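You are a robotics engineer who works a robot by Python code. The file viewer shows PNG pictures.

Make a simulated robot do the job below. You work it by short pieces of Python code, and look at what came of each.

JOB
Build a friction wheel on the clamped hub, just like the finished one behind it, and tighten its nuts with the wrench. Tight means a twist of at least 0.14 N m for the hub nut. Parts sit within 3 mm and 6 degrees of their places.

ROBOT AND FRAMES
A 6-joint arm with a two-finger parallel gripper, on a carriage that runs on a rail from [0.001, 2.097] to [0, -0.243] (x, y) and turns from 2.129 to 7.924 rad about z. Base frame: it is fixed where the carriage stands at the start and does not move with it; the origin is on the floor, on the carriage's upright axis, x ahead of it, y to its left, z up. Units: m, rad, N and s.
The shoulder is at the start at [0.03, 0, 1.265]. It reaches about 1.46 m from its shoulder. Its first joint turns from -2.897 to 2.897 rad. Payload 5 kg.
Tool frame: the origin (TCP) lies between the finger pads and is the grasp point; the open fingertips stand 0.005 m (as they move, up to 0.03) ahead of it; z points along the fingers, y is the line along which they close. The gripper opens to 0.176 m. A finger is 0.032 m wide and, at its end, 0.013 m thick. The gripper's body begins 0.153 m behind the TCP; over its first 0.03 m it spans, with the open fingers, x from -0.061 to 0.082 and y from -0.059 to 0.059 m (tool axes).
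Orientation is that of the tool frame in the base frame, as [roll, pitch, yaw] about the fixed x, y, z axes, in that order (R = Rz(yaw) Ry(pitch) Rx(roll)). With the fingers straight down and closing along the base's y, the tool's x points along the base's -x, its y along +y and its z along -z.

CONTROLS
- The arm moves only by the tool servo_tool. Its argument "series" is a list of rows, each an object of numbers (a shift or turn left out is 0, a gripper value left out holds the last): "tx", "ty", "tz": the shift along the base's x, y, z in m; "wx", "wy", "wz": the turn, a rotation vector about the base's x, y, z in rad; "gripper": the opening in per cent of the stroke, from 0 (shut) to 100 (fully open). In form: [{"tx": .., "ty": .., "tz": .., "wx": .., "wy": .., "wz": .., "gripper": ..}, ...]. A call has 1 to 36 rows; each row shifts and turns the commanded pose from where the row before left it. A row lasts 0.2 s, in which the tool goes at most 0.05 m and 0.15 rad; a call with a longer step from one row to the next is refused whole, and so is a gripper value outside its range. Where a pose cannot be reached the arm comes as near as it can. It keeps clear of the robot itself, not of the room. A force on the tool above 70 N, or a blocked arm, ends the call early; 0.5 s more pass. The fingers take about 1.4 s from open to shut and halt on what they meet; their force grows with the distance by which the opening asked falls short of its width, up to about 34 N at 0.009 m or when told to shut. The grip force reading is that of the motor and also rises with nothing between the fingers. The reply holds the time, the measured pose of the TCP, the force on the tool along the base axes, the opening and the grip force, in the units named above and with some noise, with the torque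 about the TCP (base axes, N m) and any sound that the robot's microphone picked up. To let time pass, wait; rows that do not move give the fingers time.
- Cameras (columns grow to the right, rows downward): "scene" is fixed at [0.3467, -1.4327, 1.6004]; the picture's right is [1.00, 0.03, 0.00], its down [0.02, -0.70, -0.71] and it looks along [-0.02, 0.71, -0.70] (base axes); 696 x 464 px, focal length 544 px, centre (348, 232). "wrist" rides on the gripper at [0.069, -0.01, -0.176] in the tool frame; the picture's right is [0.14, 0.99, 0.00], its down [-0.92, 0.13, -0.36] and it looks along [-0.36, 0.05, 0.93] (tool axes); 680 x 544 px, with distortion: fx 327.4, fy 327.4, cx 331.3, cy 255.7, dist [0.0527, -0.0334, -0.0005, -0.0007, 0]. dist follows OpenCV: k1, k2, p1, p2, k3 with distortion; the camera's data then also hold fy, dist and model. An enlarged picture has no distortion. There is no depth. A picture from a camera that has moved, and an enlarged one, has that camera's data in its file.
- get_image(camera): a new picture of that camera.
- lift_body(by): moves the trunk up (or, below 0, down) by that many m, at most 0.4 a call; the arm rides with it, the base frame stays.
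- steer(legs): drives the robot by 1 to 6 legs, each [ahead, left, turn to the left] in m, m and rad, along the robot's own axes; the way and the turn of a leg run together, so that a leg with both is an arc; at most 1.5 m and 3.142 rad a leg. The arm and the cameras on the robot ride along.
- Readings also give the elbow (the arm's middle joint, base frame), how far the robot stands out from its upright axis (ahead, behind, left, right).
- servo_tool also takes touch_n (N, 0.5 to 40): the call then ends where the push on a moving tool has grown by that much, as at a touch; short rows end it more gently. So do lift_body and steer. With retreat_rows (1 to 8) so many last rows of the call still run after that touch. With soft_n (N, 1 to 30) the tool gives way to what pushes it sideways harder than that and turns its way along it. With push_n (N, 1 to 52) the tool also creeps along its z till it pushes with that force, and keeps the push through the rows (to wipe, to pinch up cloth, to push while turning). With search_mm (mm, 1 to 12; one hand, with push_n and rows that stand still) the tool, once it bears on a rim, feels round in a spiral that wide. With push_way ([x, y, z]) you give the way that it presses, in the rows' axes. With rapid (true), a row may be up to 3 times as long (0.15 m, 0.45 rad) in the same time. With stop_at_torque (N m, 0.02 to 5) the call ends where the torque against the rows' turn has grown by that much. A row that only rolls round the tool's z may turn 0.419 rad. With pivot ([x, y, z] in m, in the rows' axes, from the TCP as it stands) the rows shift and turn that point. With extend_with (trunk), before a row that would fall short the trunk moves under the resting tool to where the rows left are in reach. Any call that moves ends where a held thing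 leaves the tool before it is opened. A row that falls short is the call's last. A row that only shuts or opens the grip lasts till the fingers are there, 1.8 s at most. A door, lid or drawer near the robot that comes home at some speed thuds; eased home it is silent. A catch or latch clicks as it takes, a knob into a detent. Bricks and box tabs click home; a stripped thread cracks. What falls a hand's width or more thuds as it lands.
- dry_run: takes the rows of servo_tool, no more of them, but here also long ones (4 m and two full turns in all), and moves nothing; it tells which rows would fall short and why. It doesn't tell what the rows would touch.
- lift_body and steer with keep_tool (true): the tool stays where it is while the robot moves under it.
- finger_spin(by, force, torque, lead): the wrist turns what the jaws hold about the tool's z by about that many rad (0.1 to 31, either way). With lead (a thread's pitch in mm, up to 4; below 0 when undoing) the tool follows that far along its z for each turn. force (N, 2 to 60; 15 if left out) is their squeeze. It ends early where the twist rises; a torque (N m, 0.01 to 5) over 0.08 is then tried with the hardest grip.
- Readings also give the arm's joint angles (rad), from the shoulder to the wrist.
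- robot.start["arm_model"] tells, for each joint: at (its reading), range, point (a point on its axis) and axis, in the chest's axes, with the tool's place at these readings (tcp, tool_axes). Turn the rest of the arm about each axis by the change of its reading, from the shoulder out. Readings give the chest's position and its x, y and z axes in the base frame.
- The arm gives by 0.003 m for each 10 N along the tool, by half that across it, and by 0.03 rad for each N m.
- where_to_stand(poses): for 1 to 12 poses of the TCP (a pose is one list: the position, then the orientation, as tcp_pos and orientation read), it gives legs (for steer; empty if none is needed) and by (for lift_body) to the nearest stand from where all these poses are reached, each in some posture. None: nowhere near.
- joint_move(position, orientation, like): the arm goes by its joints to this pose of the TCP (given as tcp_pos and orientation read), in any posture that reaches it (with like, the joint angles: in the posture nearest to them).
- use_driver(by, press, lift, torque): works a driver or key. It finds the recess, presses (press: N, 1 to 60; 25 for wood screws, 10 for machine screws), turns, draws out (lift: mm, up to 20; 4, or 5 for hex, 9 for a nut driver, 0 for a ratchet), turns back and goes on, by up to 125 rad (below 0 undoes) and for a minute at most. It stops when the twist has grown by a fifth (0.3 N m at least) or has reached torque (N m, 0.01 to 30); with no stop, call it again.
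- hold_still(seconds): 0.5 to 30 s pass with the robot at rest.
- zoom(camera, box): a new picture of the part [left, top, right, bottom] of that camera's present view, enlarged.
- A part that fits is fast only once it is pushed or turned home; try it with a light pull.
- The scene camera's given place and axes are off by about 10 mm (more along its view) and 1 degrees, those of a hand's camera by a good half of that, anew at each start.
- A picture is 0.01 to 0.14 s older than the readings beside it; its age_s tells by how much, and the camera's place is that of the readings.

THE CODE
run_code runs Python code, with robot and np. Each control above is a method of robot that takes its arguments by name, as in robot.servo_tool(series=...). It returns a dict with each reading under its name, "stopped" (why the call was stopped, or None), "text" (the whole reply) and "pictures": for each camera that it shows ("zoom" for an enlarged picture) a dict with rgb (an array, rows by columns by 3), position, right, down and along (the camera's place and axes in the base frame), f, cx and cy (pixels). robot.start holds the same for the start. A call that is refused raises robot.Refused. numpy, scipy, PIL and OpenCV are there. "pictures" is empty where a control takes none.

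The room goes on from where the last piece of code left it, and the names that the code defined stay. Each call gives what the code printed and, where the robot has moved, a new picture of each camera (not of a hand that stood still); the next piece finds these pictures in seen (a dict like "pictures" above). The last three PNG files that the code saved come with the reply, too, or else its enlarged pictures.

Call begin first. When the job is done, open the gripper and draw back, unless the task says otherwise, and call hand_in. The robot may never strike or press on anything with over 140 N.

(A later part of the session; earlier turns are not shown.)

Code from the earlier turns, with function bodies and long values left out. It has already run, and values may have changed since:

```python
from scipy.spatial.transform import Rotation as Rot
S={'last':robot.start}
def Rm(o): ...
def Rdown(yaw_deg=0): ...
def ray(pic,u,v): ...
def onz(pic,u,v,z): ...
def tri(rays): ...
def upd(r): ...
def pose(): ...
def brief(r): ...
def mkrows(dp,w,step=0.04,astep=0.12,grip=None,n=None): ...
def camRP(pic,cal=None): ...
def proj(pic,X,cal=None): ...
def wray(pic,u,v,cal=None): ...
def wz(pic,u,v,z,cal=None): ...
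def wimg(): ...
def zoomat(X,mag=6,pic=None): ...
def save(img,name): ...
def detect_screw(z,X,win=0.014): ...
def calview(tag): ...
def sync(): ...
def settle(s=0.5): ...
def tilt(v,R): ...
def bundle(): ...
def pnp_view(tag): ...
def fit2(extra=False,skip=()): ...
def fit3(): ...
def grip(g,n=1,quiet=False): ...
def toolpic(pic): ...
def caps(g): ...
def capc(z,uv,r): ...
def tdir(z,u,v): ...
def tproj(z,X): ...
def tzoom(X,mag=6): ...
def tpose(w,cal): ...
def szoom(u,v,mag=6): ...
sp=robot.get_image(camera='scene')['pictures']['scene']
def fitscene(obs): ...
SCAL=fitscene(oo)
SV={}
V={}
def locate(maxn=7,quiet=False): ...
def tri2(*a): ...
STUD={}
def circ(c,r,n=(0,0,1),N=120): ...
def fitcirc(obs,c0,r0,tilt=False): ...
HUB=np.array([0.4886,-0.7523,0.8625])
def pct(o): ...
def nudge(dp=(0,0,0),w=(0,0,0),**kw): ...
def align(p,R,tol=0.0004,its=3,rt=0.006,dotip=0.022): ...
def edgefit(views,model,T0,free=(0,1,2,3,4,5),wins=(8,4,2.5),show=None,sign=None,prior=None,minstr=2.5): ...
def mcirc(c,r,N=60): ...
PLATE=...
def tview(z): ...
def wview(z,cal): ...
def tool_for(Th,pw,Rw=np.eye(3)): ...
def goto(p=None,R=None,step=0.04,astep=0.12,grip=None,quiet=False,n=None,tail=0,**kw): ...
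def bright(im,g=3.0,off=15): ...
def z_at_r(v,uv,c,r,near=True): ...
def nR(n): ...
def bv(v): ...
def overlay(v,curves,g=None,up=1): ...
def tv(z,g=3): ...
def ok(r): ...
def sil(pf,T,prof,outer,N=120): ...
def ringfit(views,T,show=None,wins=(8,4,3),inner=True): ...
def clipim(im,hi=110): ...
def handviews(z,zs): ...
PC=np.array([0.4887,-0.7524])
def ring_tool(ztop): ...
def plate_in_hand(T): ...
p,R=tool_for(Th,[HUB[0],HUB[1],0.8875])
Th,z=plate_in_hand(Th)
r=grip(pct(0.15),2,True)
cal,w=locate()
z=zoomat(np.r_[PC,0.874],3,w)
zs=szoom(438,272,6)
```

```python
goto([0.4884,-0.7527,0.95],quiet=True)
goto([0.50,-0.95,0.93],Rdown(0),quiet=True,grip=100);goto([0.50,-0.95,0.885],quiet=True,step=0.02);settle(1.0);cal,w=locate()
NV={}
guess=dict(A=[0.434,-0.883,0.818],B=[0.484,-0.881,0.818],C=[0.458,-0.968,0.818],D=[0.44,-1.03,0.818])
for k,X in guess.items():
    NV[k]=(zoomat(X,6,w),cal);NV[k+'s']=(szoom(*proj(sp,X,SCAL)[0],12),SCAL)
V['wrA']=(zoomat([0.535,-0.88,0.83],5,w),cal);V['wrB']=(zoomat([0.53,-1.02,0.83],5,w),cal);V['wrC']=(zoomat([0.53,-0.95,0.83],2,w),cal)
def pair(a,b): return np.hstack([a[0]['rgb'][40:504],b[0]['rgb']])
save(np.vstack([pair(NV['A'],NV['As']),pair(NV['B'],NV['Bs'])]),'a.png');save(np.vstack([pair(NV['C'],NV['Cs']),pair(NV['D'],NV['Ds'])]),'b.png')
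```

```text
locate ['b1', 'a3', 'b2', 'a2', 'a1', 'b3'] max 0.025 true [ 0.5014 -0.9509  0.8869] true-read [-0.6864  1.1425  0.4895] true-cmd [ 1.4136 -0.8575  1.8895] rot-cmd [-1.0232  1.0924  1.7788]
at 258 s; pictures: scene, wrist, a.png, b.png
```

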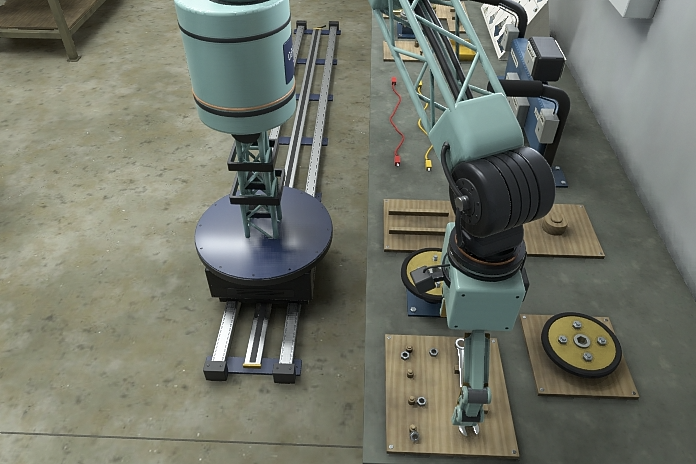

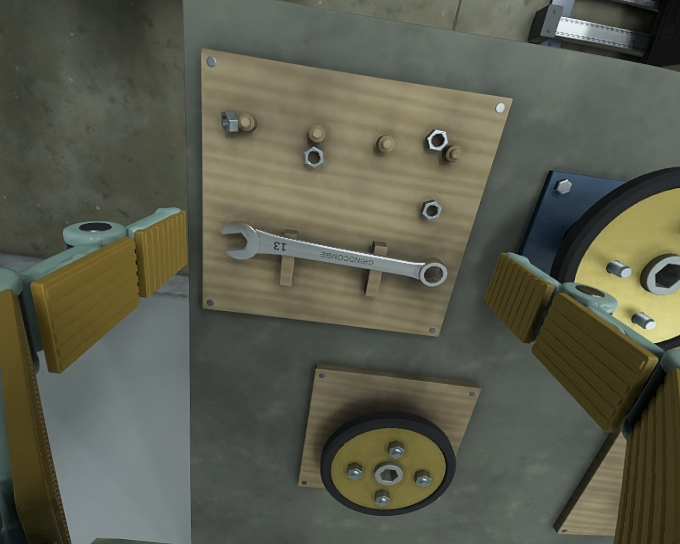

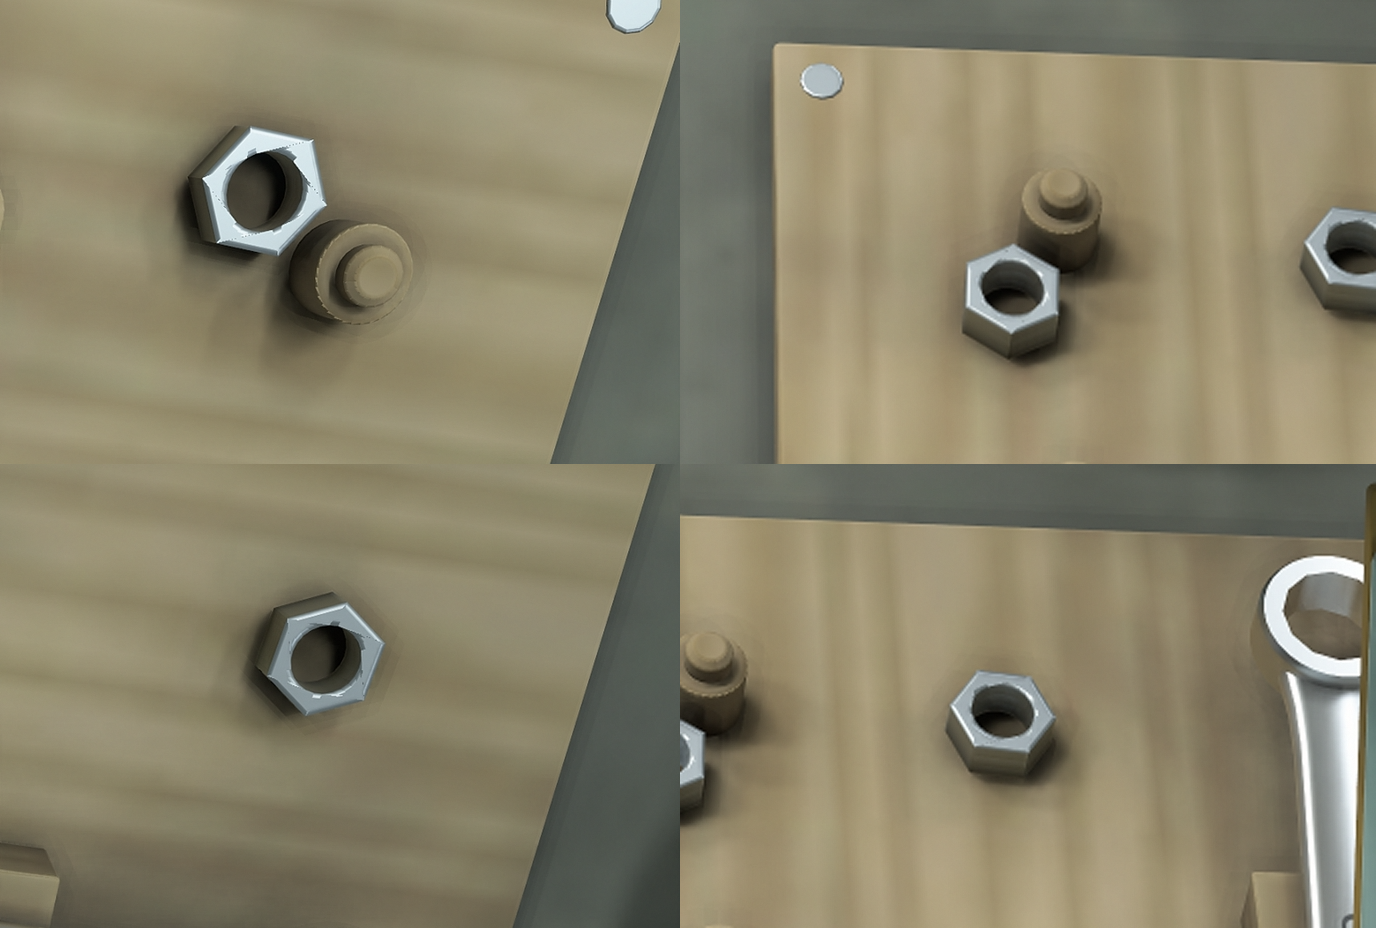

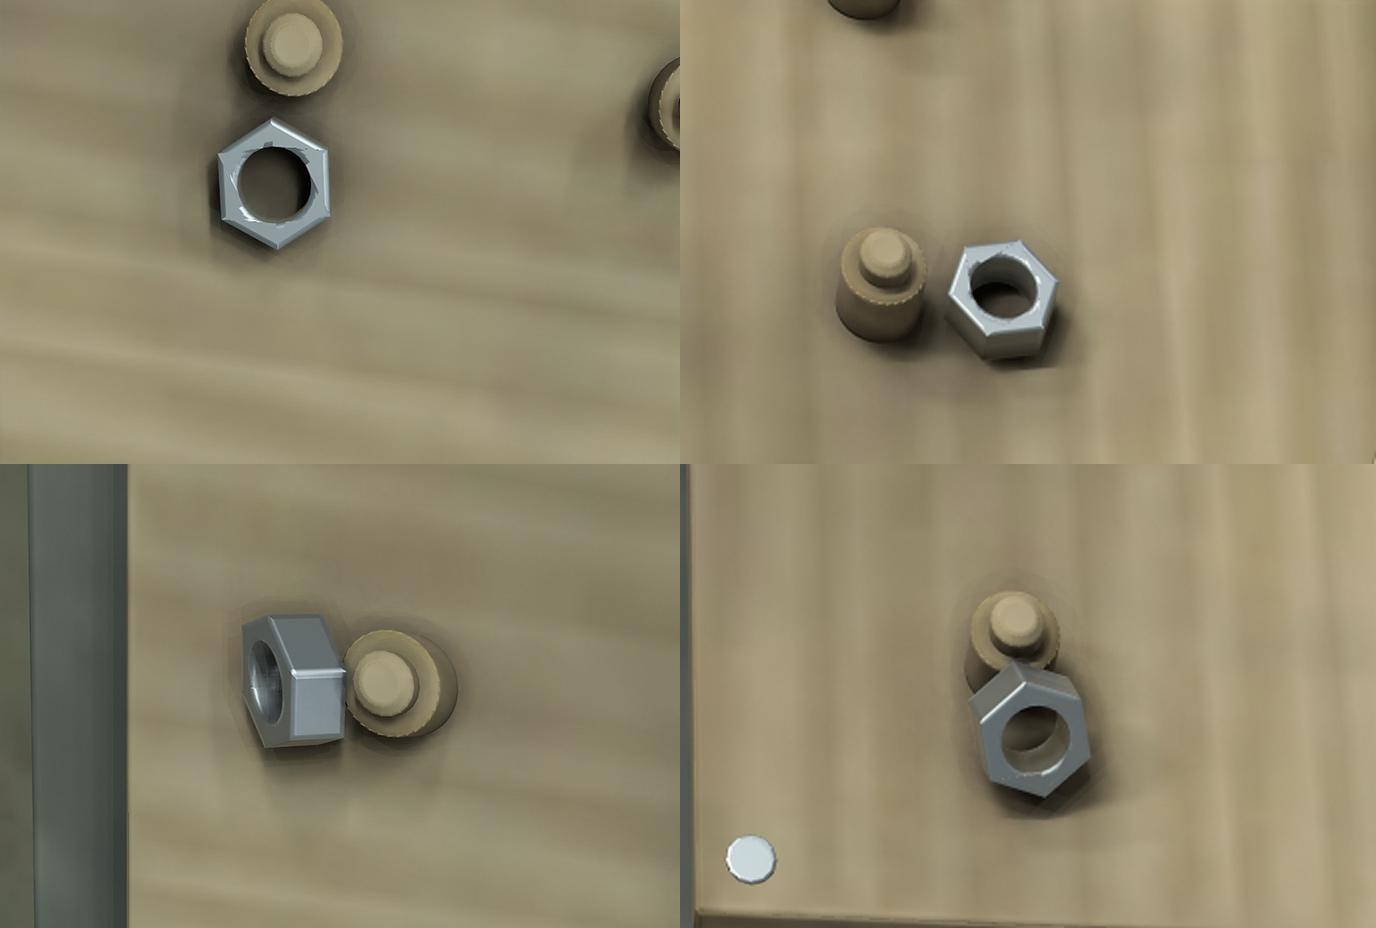

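```python
def hexinfo(k,wc,sc_,wy=0):
    P=[]
    for a,b in zip(wc,sc_):
        X,e=tri2((NV[k],(a[0],a[1]-wy+40)),(NV[k+'s'],(b[0]-680,b[1]-wy)));P.append(X)
    P=np.array(P);c=P.mean(0);U,s_,Vt=np.linalg.svd(P-c);n=Vt[2]*np.sign(Vt[2,2])
    ang=np.degrees(np.angle(np.mean(np.exp(6j*np.arctan2(P[:,1]-c[1],P[:,0]-c[0]))))/6)
    print(k,'c',c,'n',n,'R',np.linalg.norm(P-c,axis=1).mean().round(4),'corner ang',ang.round(1));return c,n,ang,P
NUT={}
NUT['B']=hexinfo('B',[(346,603),(384,642),(364,697),(307,715),(269,675),(289,620)],[(947,710),(978,672),(1032,675),(1055,717),(1027,754),(973,752)],464)
NUT['A']=hexinfo('A',[(251,127),(313,141),(326,205),(279,254),(217,241),(202,178)],[(965,310),(966,263),(1013,243),(1059,270),(1057,315),(1010,336)])
NUT['C']=hexinfo('C',[(272,118),(328,149),(331,216),(277,250),(221,219),(218,153)],[(948,292),(966,247),(1021,240),(1058,280),(1041,326),(986,334)])
NUT['D']=hexinfo('D',[(270,616),(292,671),(291,737),(267,747),(244,690),(243,625)],[(979,726),(1024,682),(1079,697),(1091,755),(1046,797),(992,781)],464)
print(NUT['D'][3])
for k,a,b,wy in [('A',(375,277),(1062,186),0),('C',(293,42),(884,249),0),('D',(381,683),(1016,617),464)]:
    print('peg top',k,tri2((NV[k],(a[0],a[1]-wy+40)),(NV[k+'s'],(b[0]-680,b[1]-wy))))
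for k,a,b,wy in [('A',(364,273),(1062,201),0),('C',(294,46),(884,267),0),('D',(393,683),(1015,633),464)]:
    print('peg shoulder',k,tri2((NV[k],(a[0],a[1]-wy+40)),(NV[k+'s'],(b[0]-680,b[1]-wy))))
print(np.linalg.norm(wz(NV['C'][0],246,86,0.823,cal)-wz(NV['C'][0],343,86,0.823,cal)),np.linalg.norm(wz(NV['C'][0],263,86,0.827,cal)-wz(NV['C'][0],322,86,0.827,cal)))
save(np.hstack([V['wrA'][0]['rgb'],V['wrB'][0]['rgb']]),'a.png');save(SV['wrench']['rgb'],'b.png')
```

```text
B c [ 0.4802 -0.8833  0.817 ] n [-0.1814 -0.1477  0.9723] R 0.0072 corner ang -6.7
A c [ 0.4314 -0.8923  0.8175] n [-0.0818 -0.0705  0.9942] R 0.0074 corner ang 25.9
C c [ 0.4543 -0.9761  0.8182] n [-0.0113  0.0597  0.9981] R 0.0075 corner ang 9.1
D c [ 0.4401 -1.0371  0.8211] n [ 0.1259 -0.7756  0.6185] R 0.0075 corner ang -12.3
[[ 0.4332 -1.0365  0.8228]
 [ 0.4385 -1.0327  0.8271]
 [ 0.4454 -1.0333  0.8249]
 [ 0.4472 -1.0377  0.8188]
 [ 0.4417 -1.0415  0.8151]
 [ 0.4348 -1.041   0.8177]]
peg top A (array([ 0.4385, -0.8797,  0.8246]), array([0.13, 0.13]))
peg top C (array([ 0.4381, -0.9756,  0.8256]), array([0.01, 0.01]))
peg top D (array([ 0.4382, -1.0235,  0.8255]), array([0.11, 0.11]))
peg shoulder A (array([ 0.4385, -0.88  ,  0.8215]), array([0.09, 0.09]))
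peg shoulder C (array([ 0.4386, -0.9756,  0.8211]), array([0.07, 0.07]))
peg shoulder D (array([ 0.4383, -1.0233,  0.821 ]), array([0.07, 0.07]))
0.01096296812986644 0.006555695377556276
at 258 s; pictures: a.png, b.png
```

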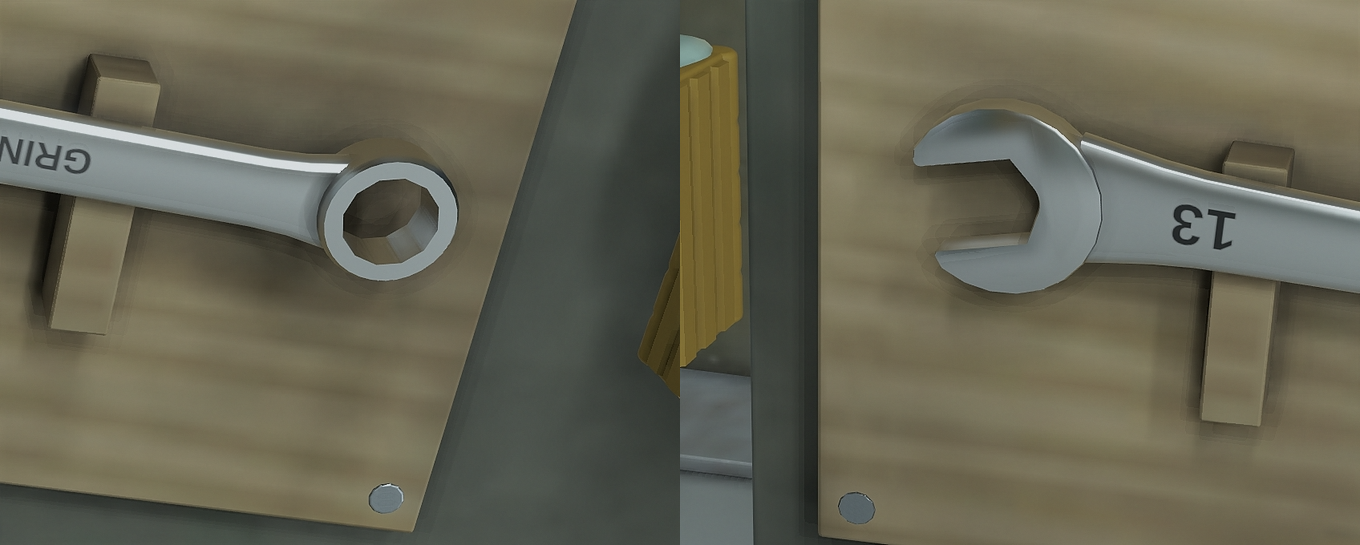

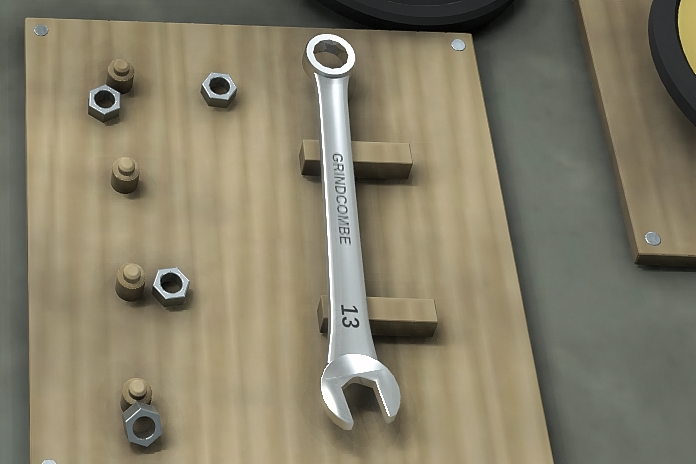

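```python
def hexmodel(af=0.013,zz=0.0,hole=0.004):
    P=[];N=[]
    for k in range(6):
        a=np.radians(30+60*k);n=np.array([np.cos(a),np.sin(a),0]);t=np.array([-n[1],n[0],0])
        for s in np.linspace(-0.003,0.003,12): P.append(n*af/2+t*s+[0,0,zz]);N.append(n)
    m=[(np.array(P),np.array(N))]
    if hole: m.append(mcirc([0,0,0],hole,36))
    return m
HEX=hexmodel(0.0129,-0.0002)
def Rz(d): return Rot.from_euler('z',d,degrees=True).as_matrix()
def yawof(R): return np.degrees(np.arctan2(R[1,0],R[0,0]))
for k in 'ABC':
    c,n,ang,P=NUT[k]
    T=edgefit([wview(*NV[k]),wview(*NV[k+'s'])],HEX,(Rz(ang),np.r_[c[:2],0.8178]),free=(0,1,2,5),wins=(8,4,3),show=f'n{k}.png',minstr=4)
    NUT[k]=(T[1],n,yawof(T[0]),P);print(k,T[1],yawof(T[0]))
c,_,ang,_=NUT['B']
goto([c[0],c[1],0.885],Rdown(ang),grip=pct(0.024),step=0.02)
goto([c[0],c[1],0.856],Rdown(ang),step=0.01)
cal,w=align([c[0],c[1],0.855],Rdown(ang),its=2,tol=0.0005,dotip=0.027)
```

```text
edgefit p [ 0.4316 -0.8926  0.8182] rotvec deg [0.    0.    0.964] med px 1.07 n 204
A [ 0.4316 -0.8926  0.8182] 26.820175832586546
edgefit p [ 0.4803 -0.8837  0.8179] rotvec deg [0.    0.    0.485] med px 1.02 n 210
B [ 0.4803 -0.8837  0.8179] -6.25363428124968
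edgefit p [ 0.4544 -0.9762  0.818 ] rotvec deg [0.     0.     0.7732] med px 0.71 n 196
C [ 0.4544 -0.9762  0.818 ] 9.832307798807438
t 259.5 pos [ 0.4812 -0.8867  0.8867] ori [-3.134  0.005  3.03 ] F [-0.1 -0.6  0.6] T [ 0.09 -0.03  0.05] open 0.0406 gf 0.6 stopped None
t 260.5 pos [ 0.4822 -0.8856  0.8557] ori [ 3.139 -0.001  3.034] F [ 0.5 -0.8 -0.7] T [0.01 0.04 0.02] open 0.0233 gf 0.0 stopped None
locate ['a3', 'a2', 'b1', 'b3', 'a1'] max 0.014 true [ 0.4812 -0.8844  0.8582] true-read [-0.8901  1.109   2.0151] true-cmd [ 0.8921 -0.6886  2.2151] rot-cmd [ 1.0072 -2.4519  0.5177]
locate ['a3', 'a2', 'b1', 'b3', 'a1'] max 0.008 true [ 0.4801 -0.8845  0.8545] true-read [0.1702 2.0205 1.12  ] true-cmd [ 0.7107 -1.4384  1.7352] rot-cmd [ 0.7965 -2.5661  0.5593]
locate ['a3', 'a2', 'b1', 'b3', 'a1'] max 0.015 true [ 0.48   -0.8835  0.8555] true-read [0.0375 0.6091 1.726 ] true-cmd [ 0.4996 -1.2053  2.2613] rot-cmd [ 0.6726 -2.4909  0.5162]
left tip err mm [ 0.213  -0.2297 -0.5261] rot mrad [-0.6726  2.4909 -0.5162]
at 264 s; pictures: scene, wrist, nA.png, nB.png, nC.png
```

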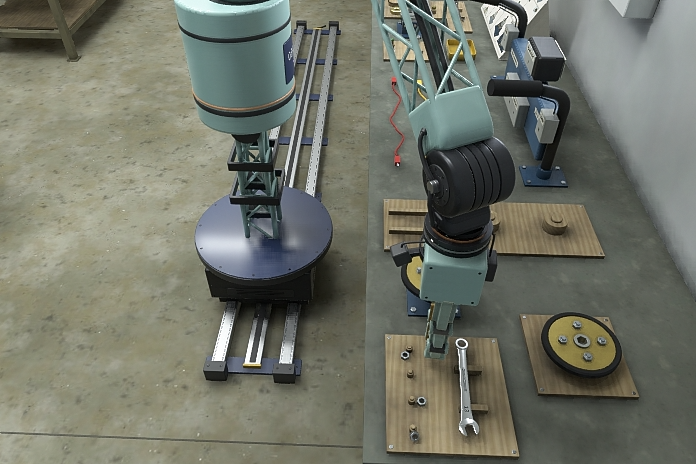

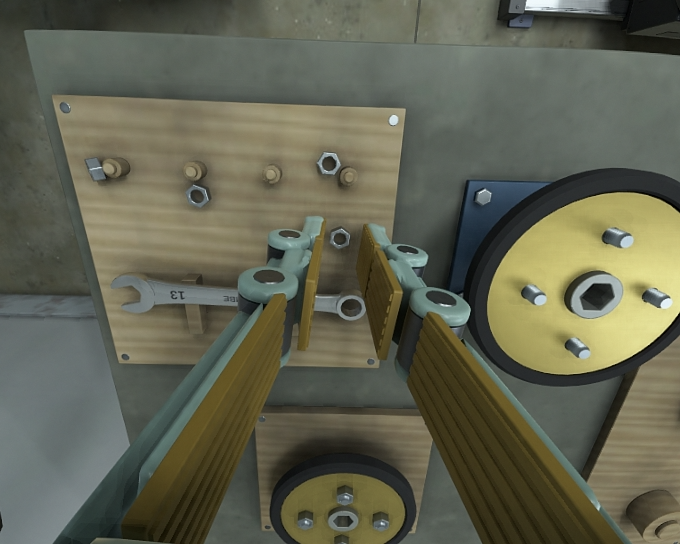

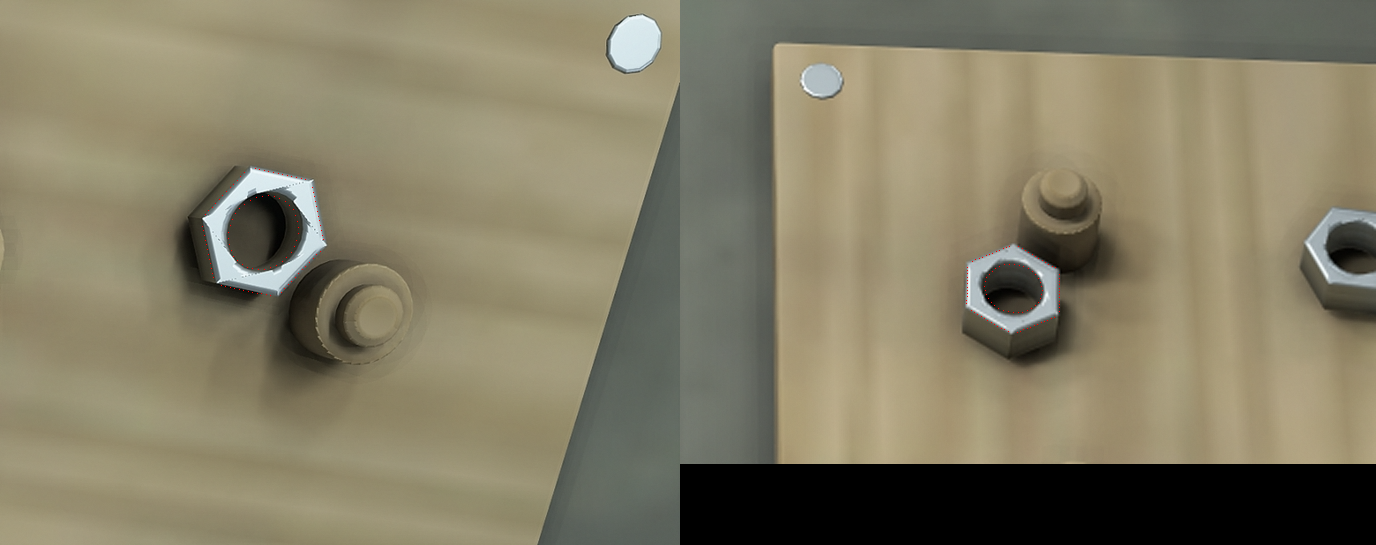

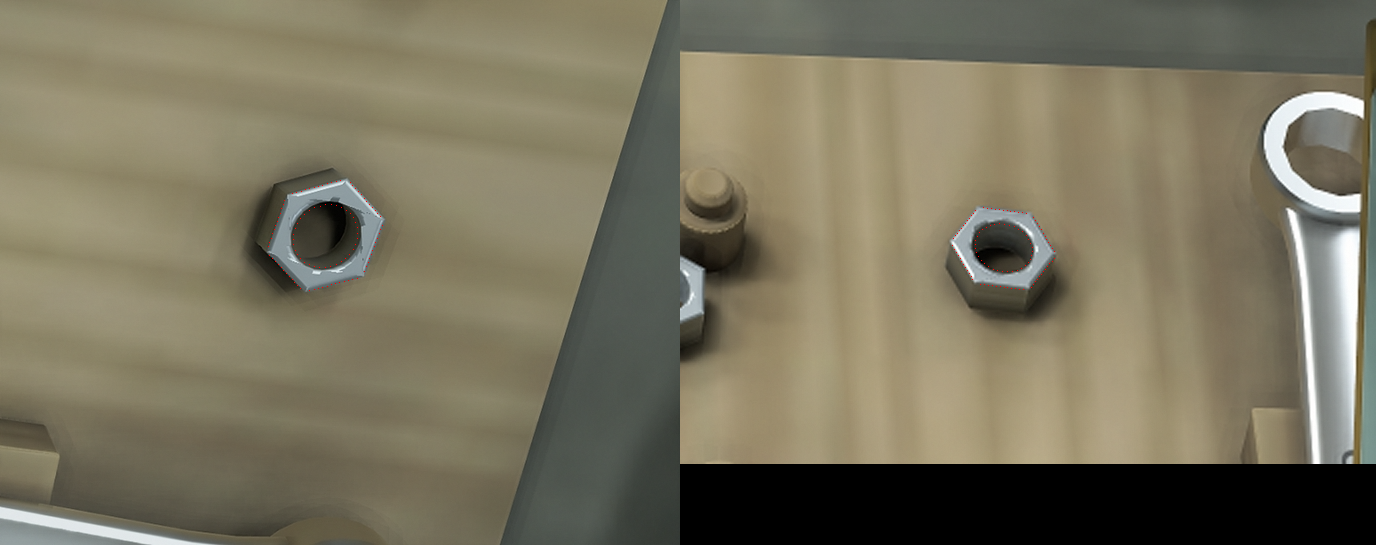

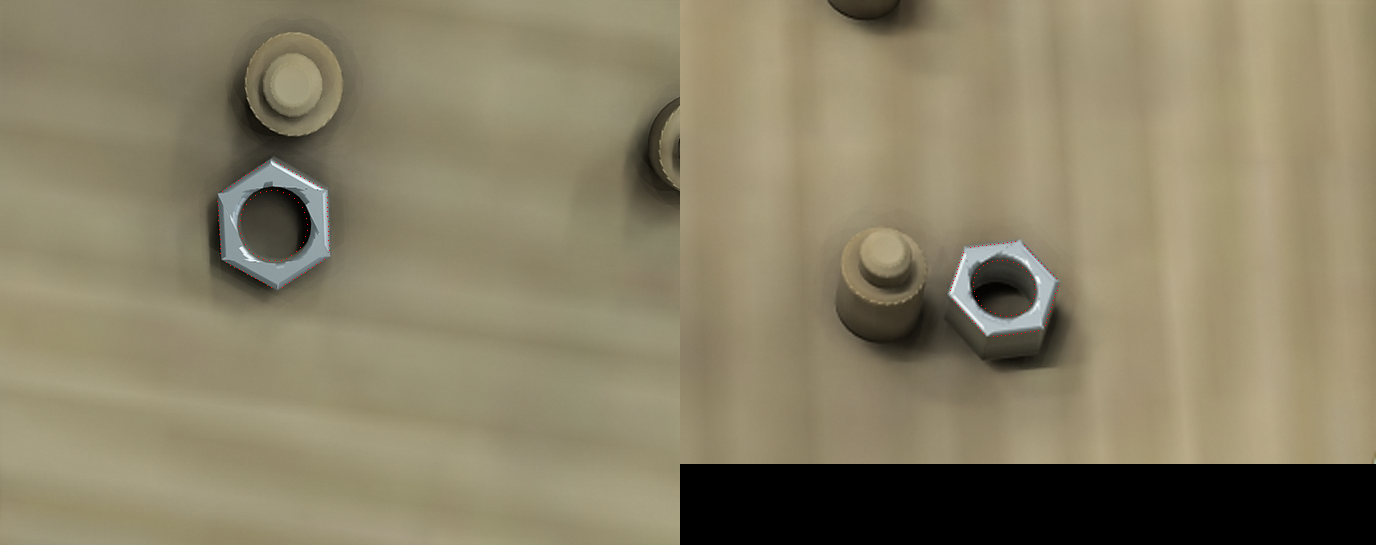

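```python
HEX=hexmodel(0.0129,-0.0002,0.0043)
def nut_in_hand(T,show='a.png',free=(0,1,2,5),prior=(0.002,0.002,0.0005,0.05,0.05,0.2)):
    z=tzoom(T[1],6);return edgefit([tview(z)],HEX,T,free=free,wins=(10,5,3),show=show,minstr=4,prior=prior)
def rel(T): return (S['tR'].T@T[0],S['tR'].T@(T[1]-S['tp']))
r=nudge([0,0,0.8403-S['tp'][2]],step=0.0015,touch_n=3);settle(0.7);cal,w=locate()
Tn=nut_in_hand(rel((Rz(ang),c)))
r=grip(pct(0.016),2);r=grip(0,3);r=settle(0.7);brief(r)
Tn=nut_in_hand(Tn,'b.png')
r=nudge([0,0,0.006],step=0.002,tail=2);settle(0.5)
Tn=nut_in_hand(Tn,'c.png');print(Tn)
```

```text
t 266.6 pos [ 0.4813 -0.884   0.8384] ori [3.141 0.001 3.034] F [ 0.  -0.1  0.7] T [0.02 0.04 0.02] open 0.0233 gf 0.0 stopped None
locate ['a3', 'a2', 'b1', 'a1'] max 0.019 true [ 0.4808 -0.8833  0.8403] true-read [-0.5147  0.6424  1.744 ] true-cmd [ 1.2474 -0.972   2.3053] rot-cmd [ 0.9125 -2.5131  0.5949]
edgefit p [ 0.0009 -0.0007  0.0211] rotvec deg [ 0.     -0.     -0.0557] med px 0.22 n 114
t 268.2 pos [ 0.4813 -0.8839  0.8386] ori [3.141 0.001 3.034] F [-0.5  0.   1.1] T [ 0.01  0.02 -0.02] open 0.0155 gf 0.1 stopped None
t 269.6 pos [ 0.4813 -0.884   0.8387] ori [3.141 0.001 3.034] F [-0.5  0.5  0. ] T [ 0.01 -0.05  0.02] open 0.0128 gf 33.5 stopped None
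t 270.3 pos [ 0.4812 -0.884   0.8387] ori [3.141 0.001 3.034] F [ 0.   0.3 -0.5] T [ 0.01 -0.02  0.01] open 0.0128 gf 33.3 stopped None
edgefit p [-0.0009  0.0007  0.0258] rotvec deg [ 0.      0.     -0.8763] med px 0.67 n 98
t 271.6 pos [ 0.4808 -0.8838  0.8447] ori [3.141 0.001 3.034] F [-0.9  1.  -0.1] T [ 0.02  0.02 -0.02] open 0.0128 gf 33.4 stopped None
edgefit p [-0.0004  0.0007  0.0248] rotvec deg [-0.     -0.      1.7547] med px 0.42 n 99
(array([[-0.9999, -0.015 , -0.0024],
       [-0.015 ,  0.9999,  0.0011],
       [ 0.0024,  0.0012, -1.    ]]), array([-0.0004,  0.0007,  0.0248]))
at 272 s; pictures: scene, wrist, a.png, b.png, c.png
```

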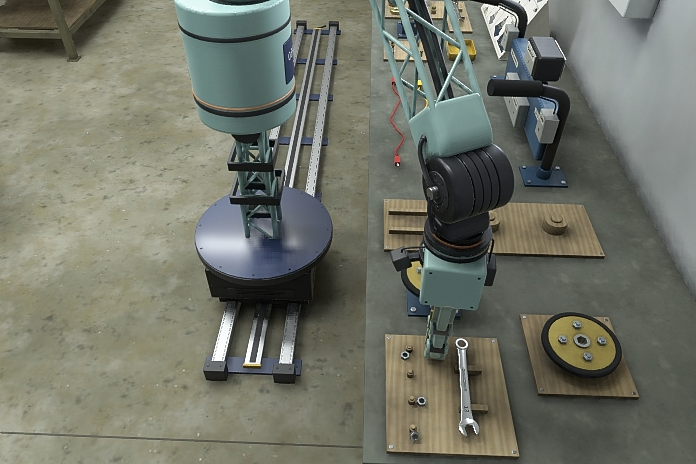

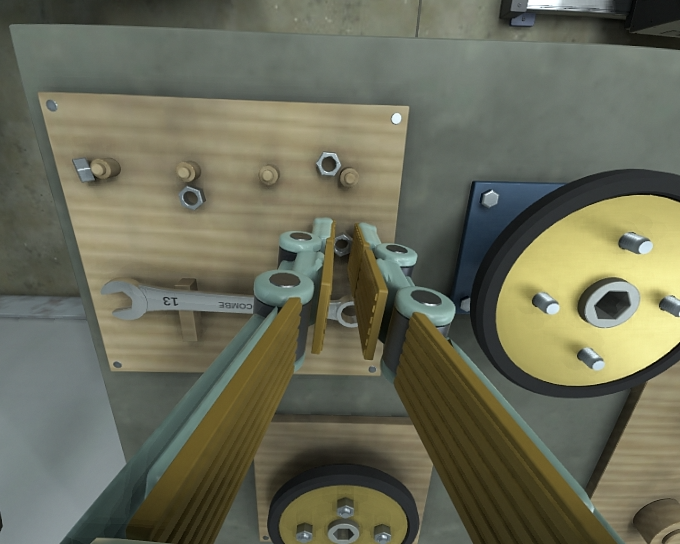

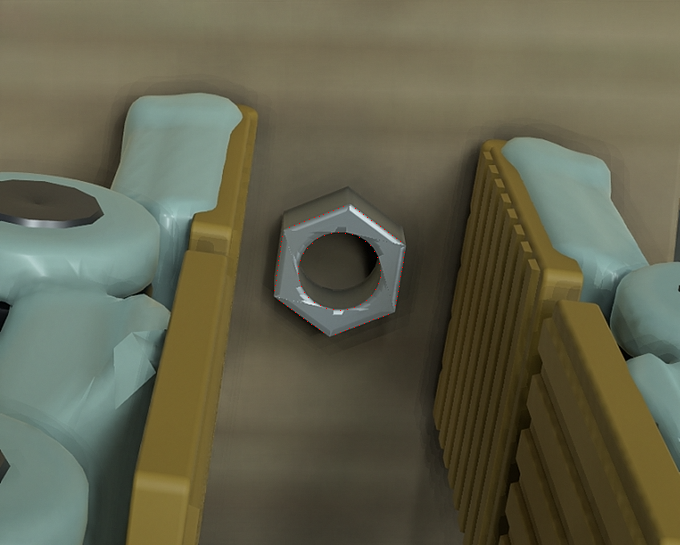

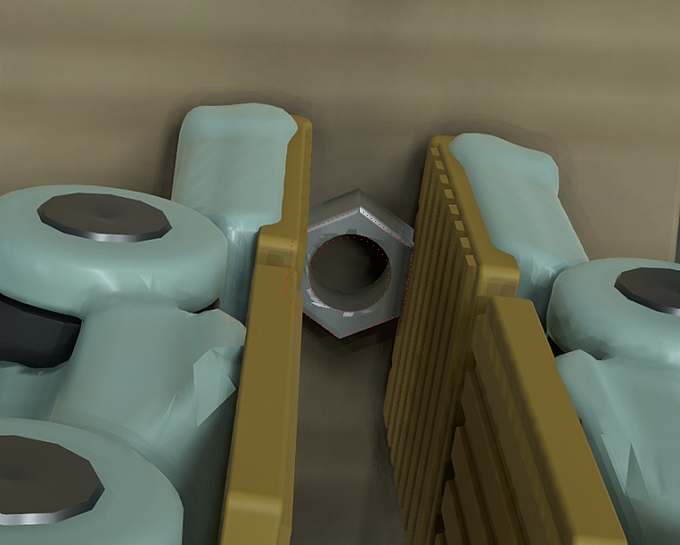

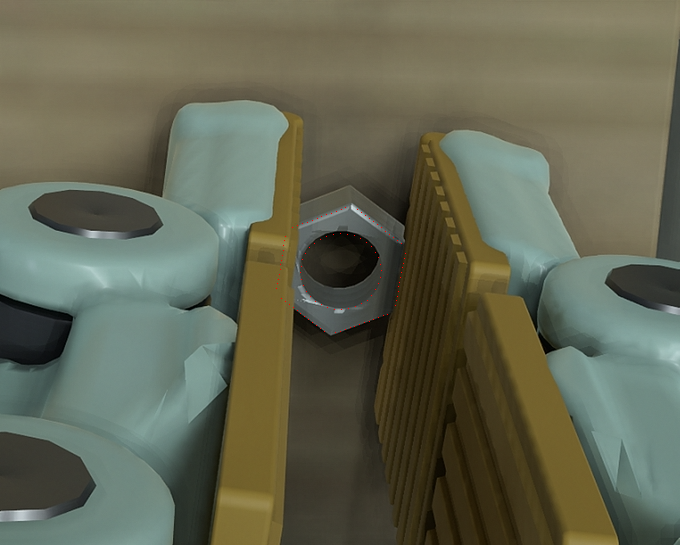

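```python
def nut_in_hand(T,show='a.png'):
    z=tzoom(T[1],6)
    return edgefit([tview(z)+(lambda X,a:X[:,1]>-0.0035,)],HEX,T,free=(0,1,5),wins=(10,5,3),show=show,minstr=4)
Tn=nut_in_hand((Tn[0],np.array([0.0005,0.0005,0.0223])),None)
for k in STUD: STUD[k][2]=0.8814
def over_stud(k,Tn,yaw,gap):
    R=Rdown(yaw);return STUD[k]+[0,0,gap]-R@(Tn[1]+[0,0,0.0068]),R
r=nudge([0,0,0.085],step=0.015)
p,R=over_stud('-y',Tn,90,0.002)
if ok(r): r=goto([p[0],p[1],0.93],R,step=0.02,astep=0.1)
if ok(r): r=goto(p,R,step=0.004,touch_n=4)
cal,w=align(p,R,dotip=0.029,tol=0.0004,its=4)
Tn=nut_in_hand(Tn);print('nut bottom',S['tp']+S['tR']@(Tn[1]+[0,0,0.0068]),STUD['-y'])
save(szoom(*proj(sp,STUD['-y'],SCAL)[0],12)['rgb'],'b.png')
```

```text
edgefit p [0.0005 0.0005 0.0223] rotvec deg [ 0.     -0.     -0.5081] med px 0.34 n 79
t 273.8 pos [ 0.4809 -0.8833  0.9305] ori [3.139 0.001 3.034] F [-0.7  1.1 -1.1] T [ 0.04  0.02 -0.02] open 0.0128 gf 33.6 stopped None
t 277.7 pos [ 0.4913 -0.7854  0.9315] ori [-3.141 -0.001 -1.574] F [-0.1  1.   0. ] T [-0.01 -0.01 -0.01] open 0.0128 gf 33.4 stopped None
t 279.1 pos [ 0.4918 -0.7851  0.9146] ori [-3.142  0.004 -1.575] F [ 0.6  0.4 -1.1] T [ 0.02  0.   -0.03] open 0.0128 gf 33.6 stopped None
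locate ['a2', 'a3', 'b2', 'c2'] max 0.009 true [ 0.4918 -0.7844  0.9156] true-read [0.0081 0.6536 0.5185] true-cmd [ 2.7243 -0.7182  3.1185] rot-cmd [ 2.4347 -2.4413 -5.1497]
locate ['a2', 'a3', 'b2', 'c2'] max 0.006 true [ 0.4887 -0.7835  0.9126] true-read [ 0.9344  0.7698 -0.1045] true-cmd [ 2.3748 -0.5202  3.214 ] rot-cmd [ 5.005  -4.7351 -1.401 ]
left tip err mm [ 0.2828 -0.2723 -0.0957] rot mrad [-2.5598  2.305  -3.749 ]
edgefit p [0.0005 0.0005 0.0223] rotvec deg [ 0.     -0.     -0.9901] med px 0.62 n 82
nut bottom [ 0.4883 -0.784   0.8835] [ 0.4886 -0.7842  0.8814]
at 281 s; pictures: scene, wrist, a.png, b.png
```

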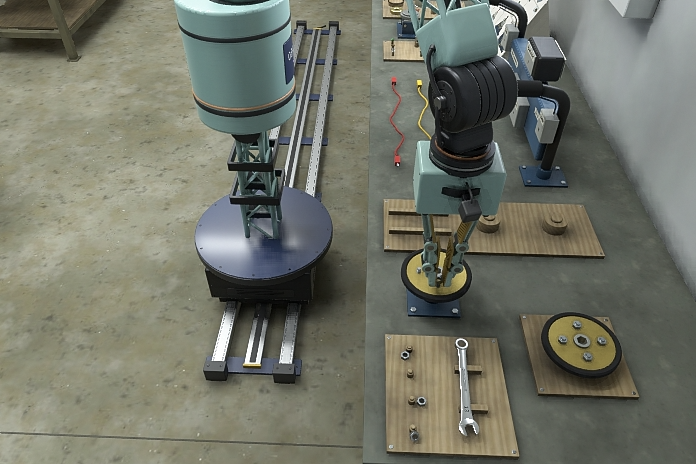

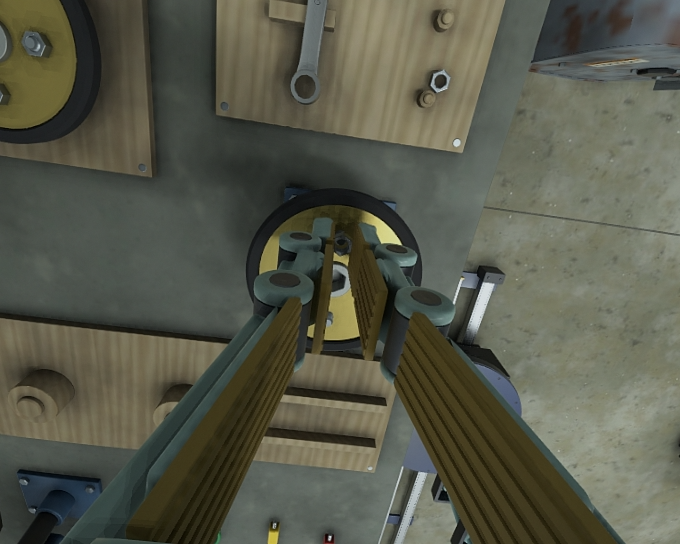

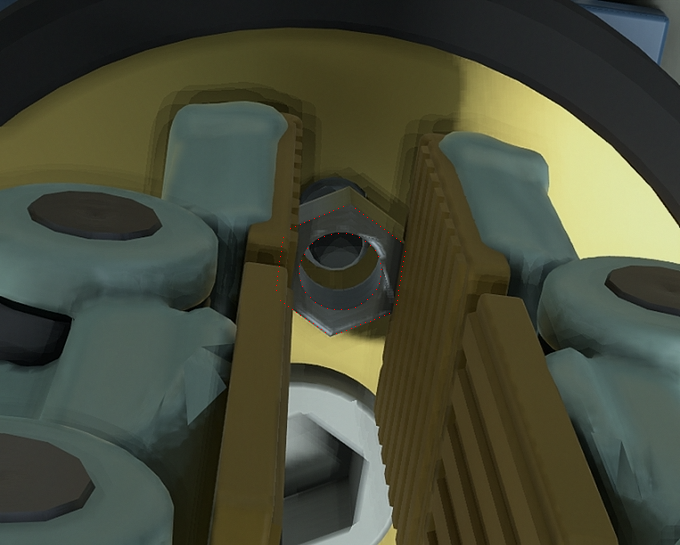

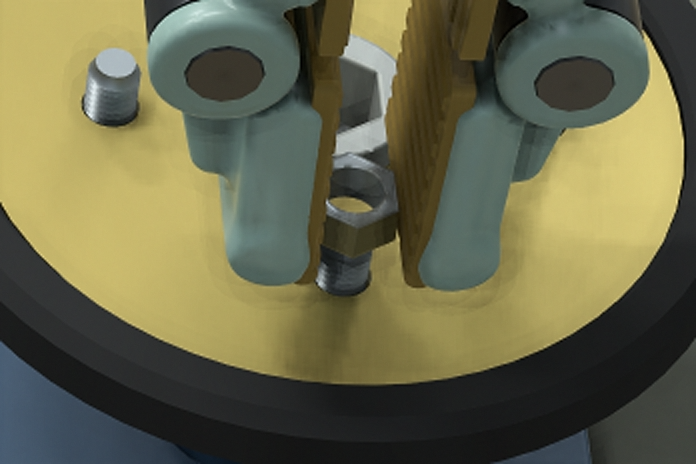

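```python
def nutz(Tn): return S['tp']+S['tR']@(Tn[1]+[0,0,0.0068])
r=nudge([0.0002,-0.0002,-0.006],step=0.0005,touch_n=3);r=settle(1.0);brief(r);cal,w=locate()
Tn2=nut_in_hand(Tn);print('nut bottom',nutz(Tn2))
save(szoom(*proj(sp,STUD['-y'],SCAL)[0],12)['rgb'],'b.png')
```

```text
t 283.6 pos [ 0.4881 -0.7846  0.9059] ori [-3.139  0.002 -1.568] F [1.4 0.  0.1] T [-0.02 -0.02 -0.03] open 0.0128 gf 33.7 stopped stopped in row 9: the force on the tool changed by as much as was asked; the commanded pose now lies on the row's line, as far along as the tool got
t 284.6 pos [ 0.4881 -0.7846  0.9059] ori [-3.139  0.002 -1.568] F [0.6 1.  0.5] T [0.   0.   0.02] open 0.0128 gf 33.6 stopped None
locate ['a2', 'a3', 'b2', 'c2'] max 0.011 true [ 0.4891 -0.7836  0.9075] true-read [0.9716 0.9821 1.602 ] true-cmd [ 2.5925 -0.4885  1.705 ] rot-cmd [ 5.0601 -4.8272 -1.4349]
edgefit p [0.0007 0.0005 0.0223] rotvec deg [ 0.      0.     -0.4846] med px 0.58 n 81
nut bottom [ 0.4887 -0.7842  0.8784]
at 285 s; pictures: scene, wrist, a.png, b.png
```

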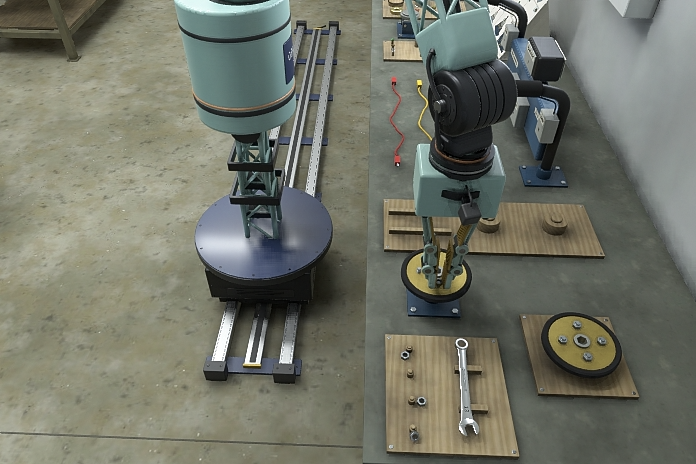

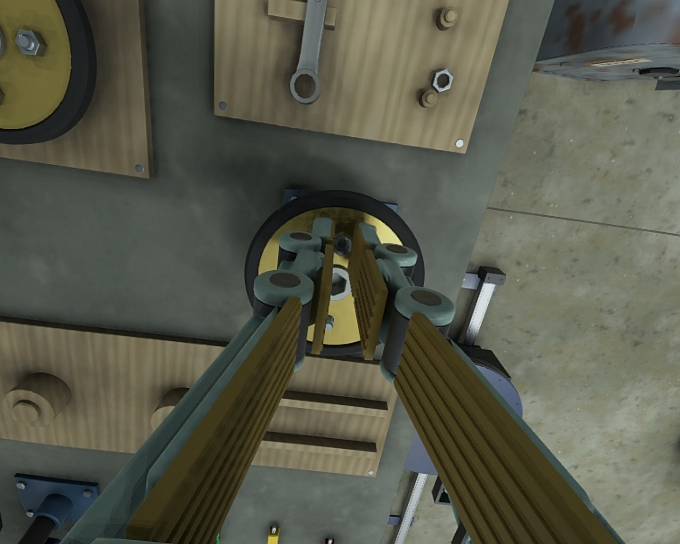

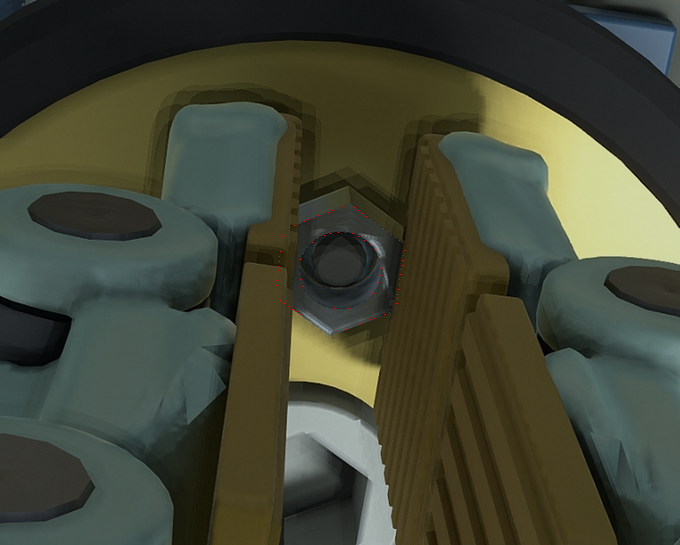

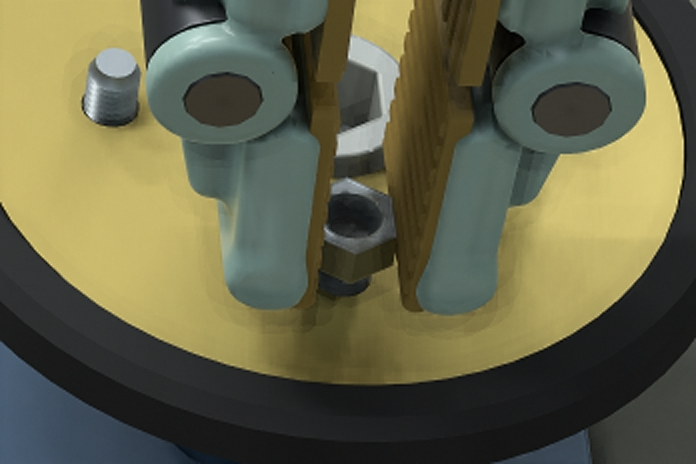

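```python
def extra(r):
    keys=('t:','tcp_pos','orientation','ft_force','ft_torque','opening','gripper_force','joint angles','elbow','trunk travel','robot x','stands out','chest ')
    print('   |',[l for l in r['text'].split('\n') if not l.startswith(keys)])
def turn(deg,dz=0.0,rate=0.2,**kw):
    n=int(np.ceil(abs(np.radians(deg))/rate));rows=[{'wz':float(np.radians(deg)/n),'tz':float(dz/n)}]*n
    r=upd(robot.servo_tool(series=rows,**kw))
    if r['stopped'] or 'push_n' in kw or 'soft_n' in kw: sync()
    else: S['cR']=Rz(deg)@S['cR'];S['cp']=S['cp']+[0,0,dz]
    brief(r);extra(r);return r
r=turn(-150,push_n=3,stop_at_torque=0.15);r=settle(1.0);brief(r);cal,w=locate()
Tn2=nut_in_hand(Tn,'a.png');print('nut bottom',nutz(Tn2))
if True:
    r=turn(-150,push_n=3,stop_at_torque=0.15);r=settle(1.0);brief(r);cal,w=locate()
    Tn2=nut_in_hand(Tn,'b.png');print('nut bottom',nutz(Tn2))
save(szoom(*proj(sp,STUD['-y'],SCAL)[0],12)['rgb'],'c.png')
```

```text
t 287.8 pos [ 0.4884 -0.7849  0.906 ] ori [3.14  0.011 2.098] F [ 2.8 -1.9  1.5] T [-0.09 -0.06  0.02] open 0.0128 gf 32.9 stopped None
   | ["joints allow a turn about the tool's z of: [2.967, -2.967]"]
t 288.8 pos [ 0.4886 -0.785   0.906 ] ori [-3.141  0.001  2.095] F [ 0.9 -2.8  3.1] T [-0.04 -0.03  0.  ] open 0.0128 gf 34.0 stopped None
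locate ['a2', 'b2', 'b1', 'a1', 'b4'] max 0.024 true [ 0.4885 -0.7849  0.9069] true-read [-0.1269  0.1012  0.9045] true-cmd [0.0731 0.0012 0.9045] rot-cmd [ 4.9828  7.6817 -3.9716]
edgefit p [0.0006 0.0005 0.0223] rotvec deg [-0.     -0.      0.7268] med px 0.27 n 83
nut bottom [ 0.4886 -0.7842  0.8778]
t 292.1 pos [ 0.4891 -0.7839  0.9052] ori [ 3.136  0.    -0.518] F [ 0.7 -0.4  3.3] T [ 0.01  0.   -0.02] open 0.0128 gf 33.6 stopped None
   | ["joints allow a turn about the tool's z of: [0.349, -5.585]"]
t 293.1 pos [ 0.4891 -0.784   0.9052] ori [ 3.141 -0.001 -0.519] F [-0.9 -0.3  2.8] T [ 0.02 -0.04 -0.05] open 0.0128 gf 34.0 stopped None
locate ['a2', 'a3', 'c2'] max 0.005 true [ 0.4884 -0.7834  0.9062] true-read [-0.7142  0.567   1.0237] true-cmd [-0.7142  0.467   1.0237] rot-cmd [ 3.8408 -3.1805 -3.393 ]
edgefit p [0.0002 0.     0.0223] rotvec deg [-0.      0.      0.0906] med px 0.25 n 62
nut bottom [ 0.4886 -0.7836  0.8771]
at 293 s; pictures: scene, wrist, a.png, b.png, c.png
```

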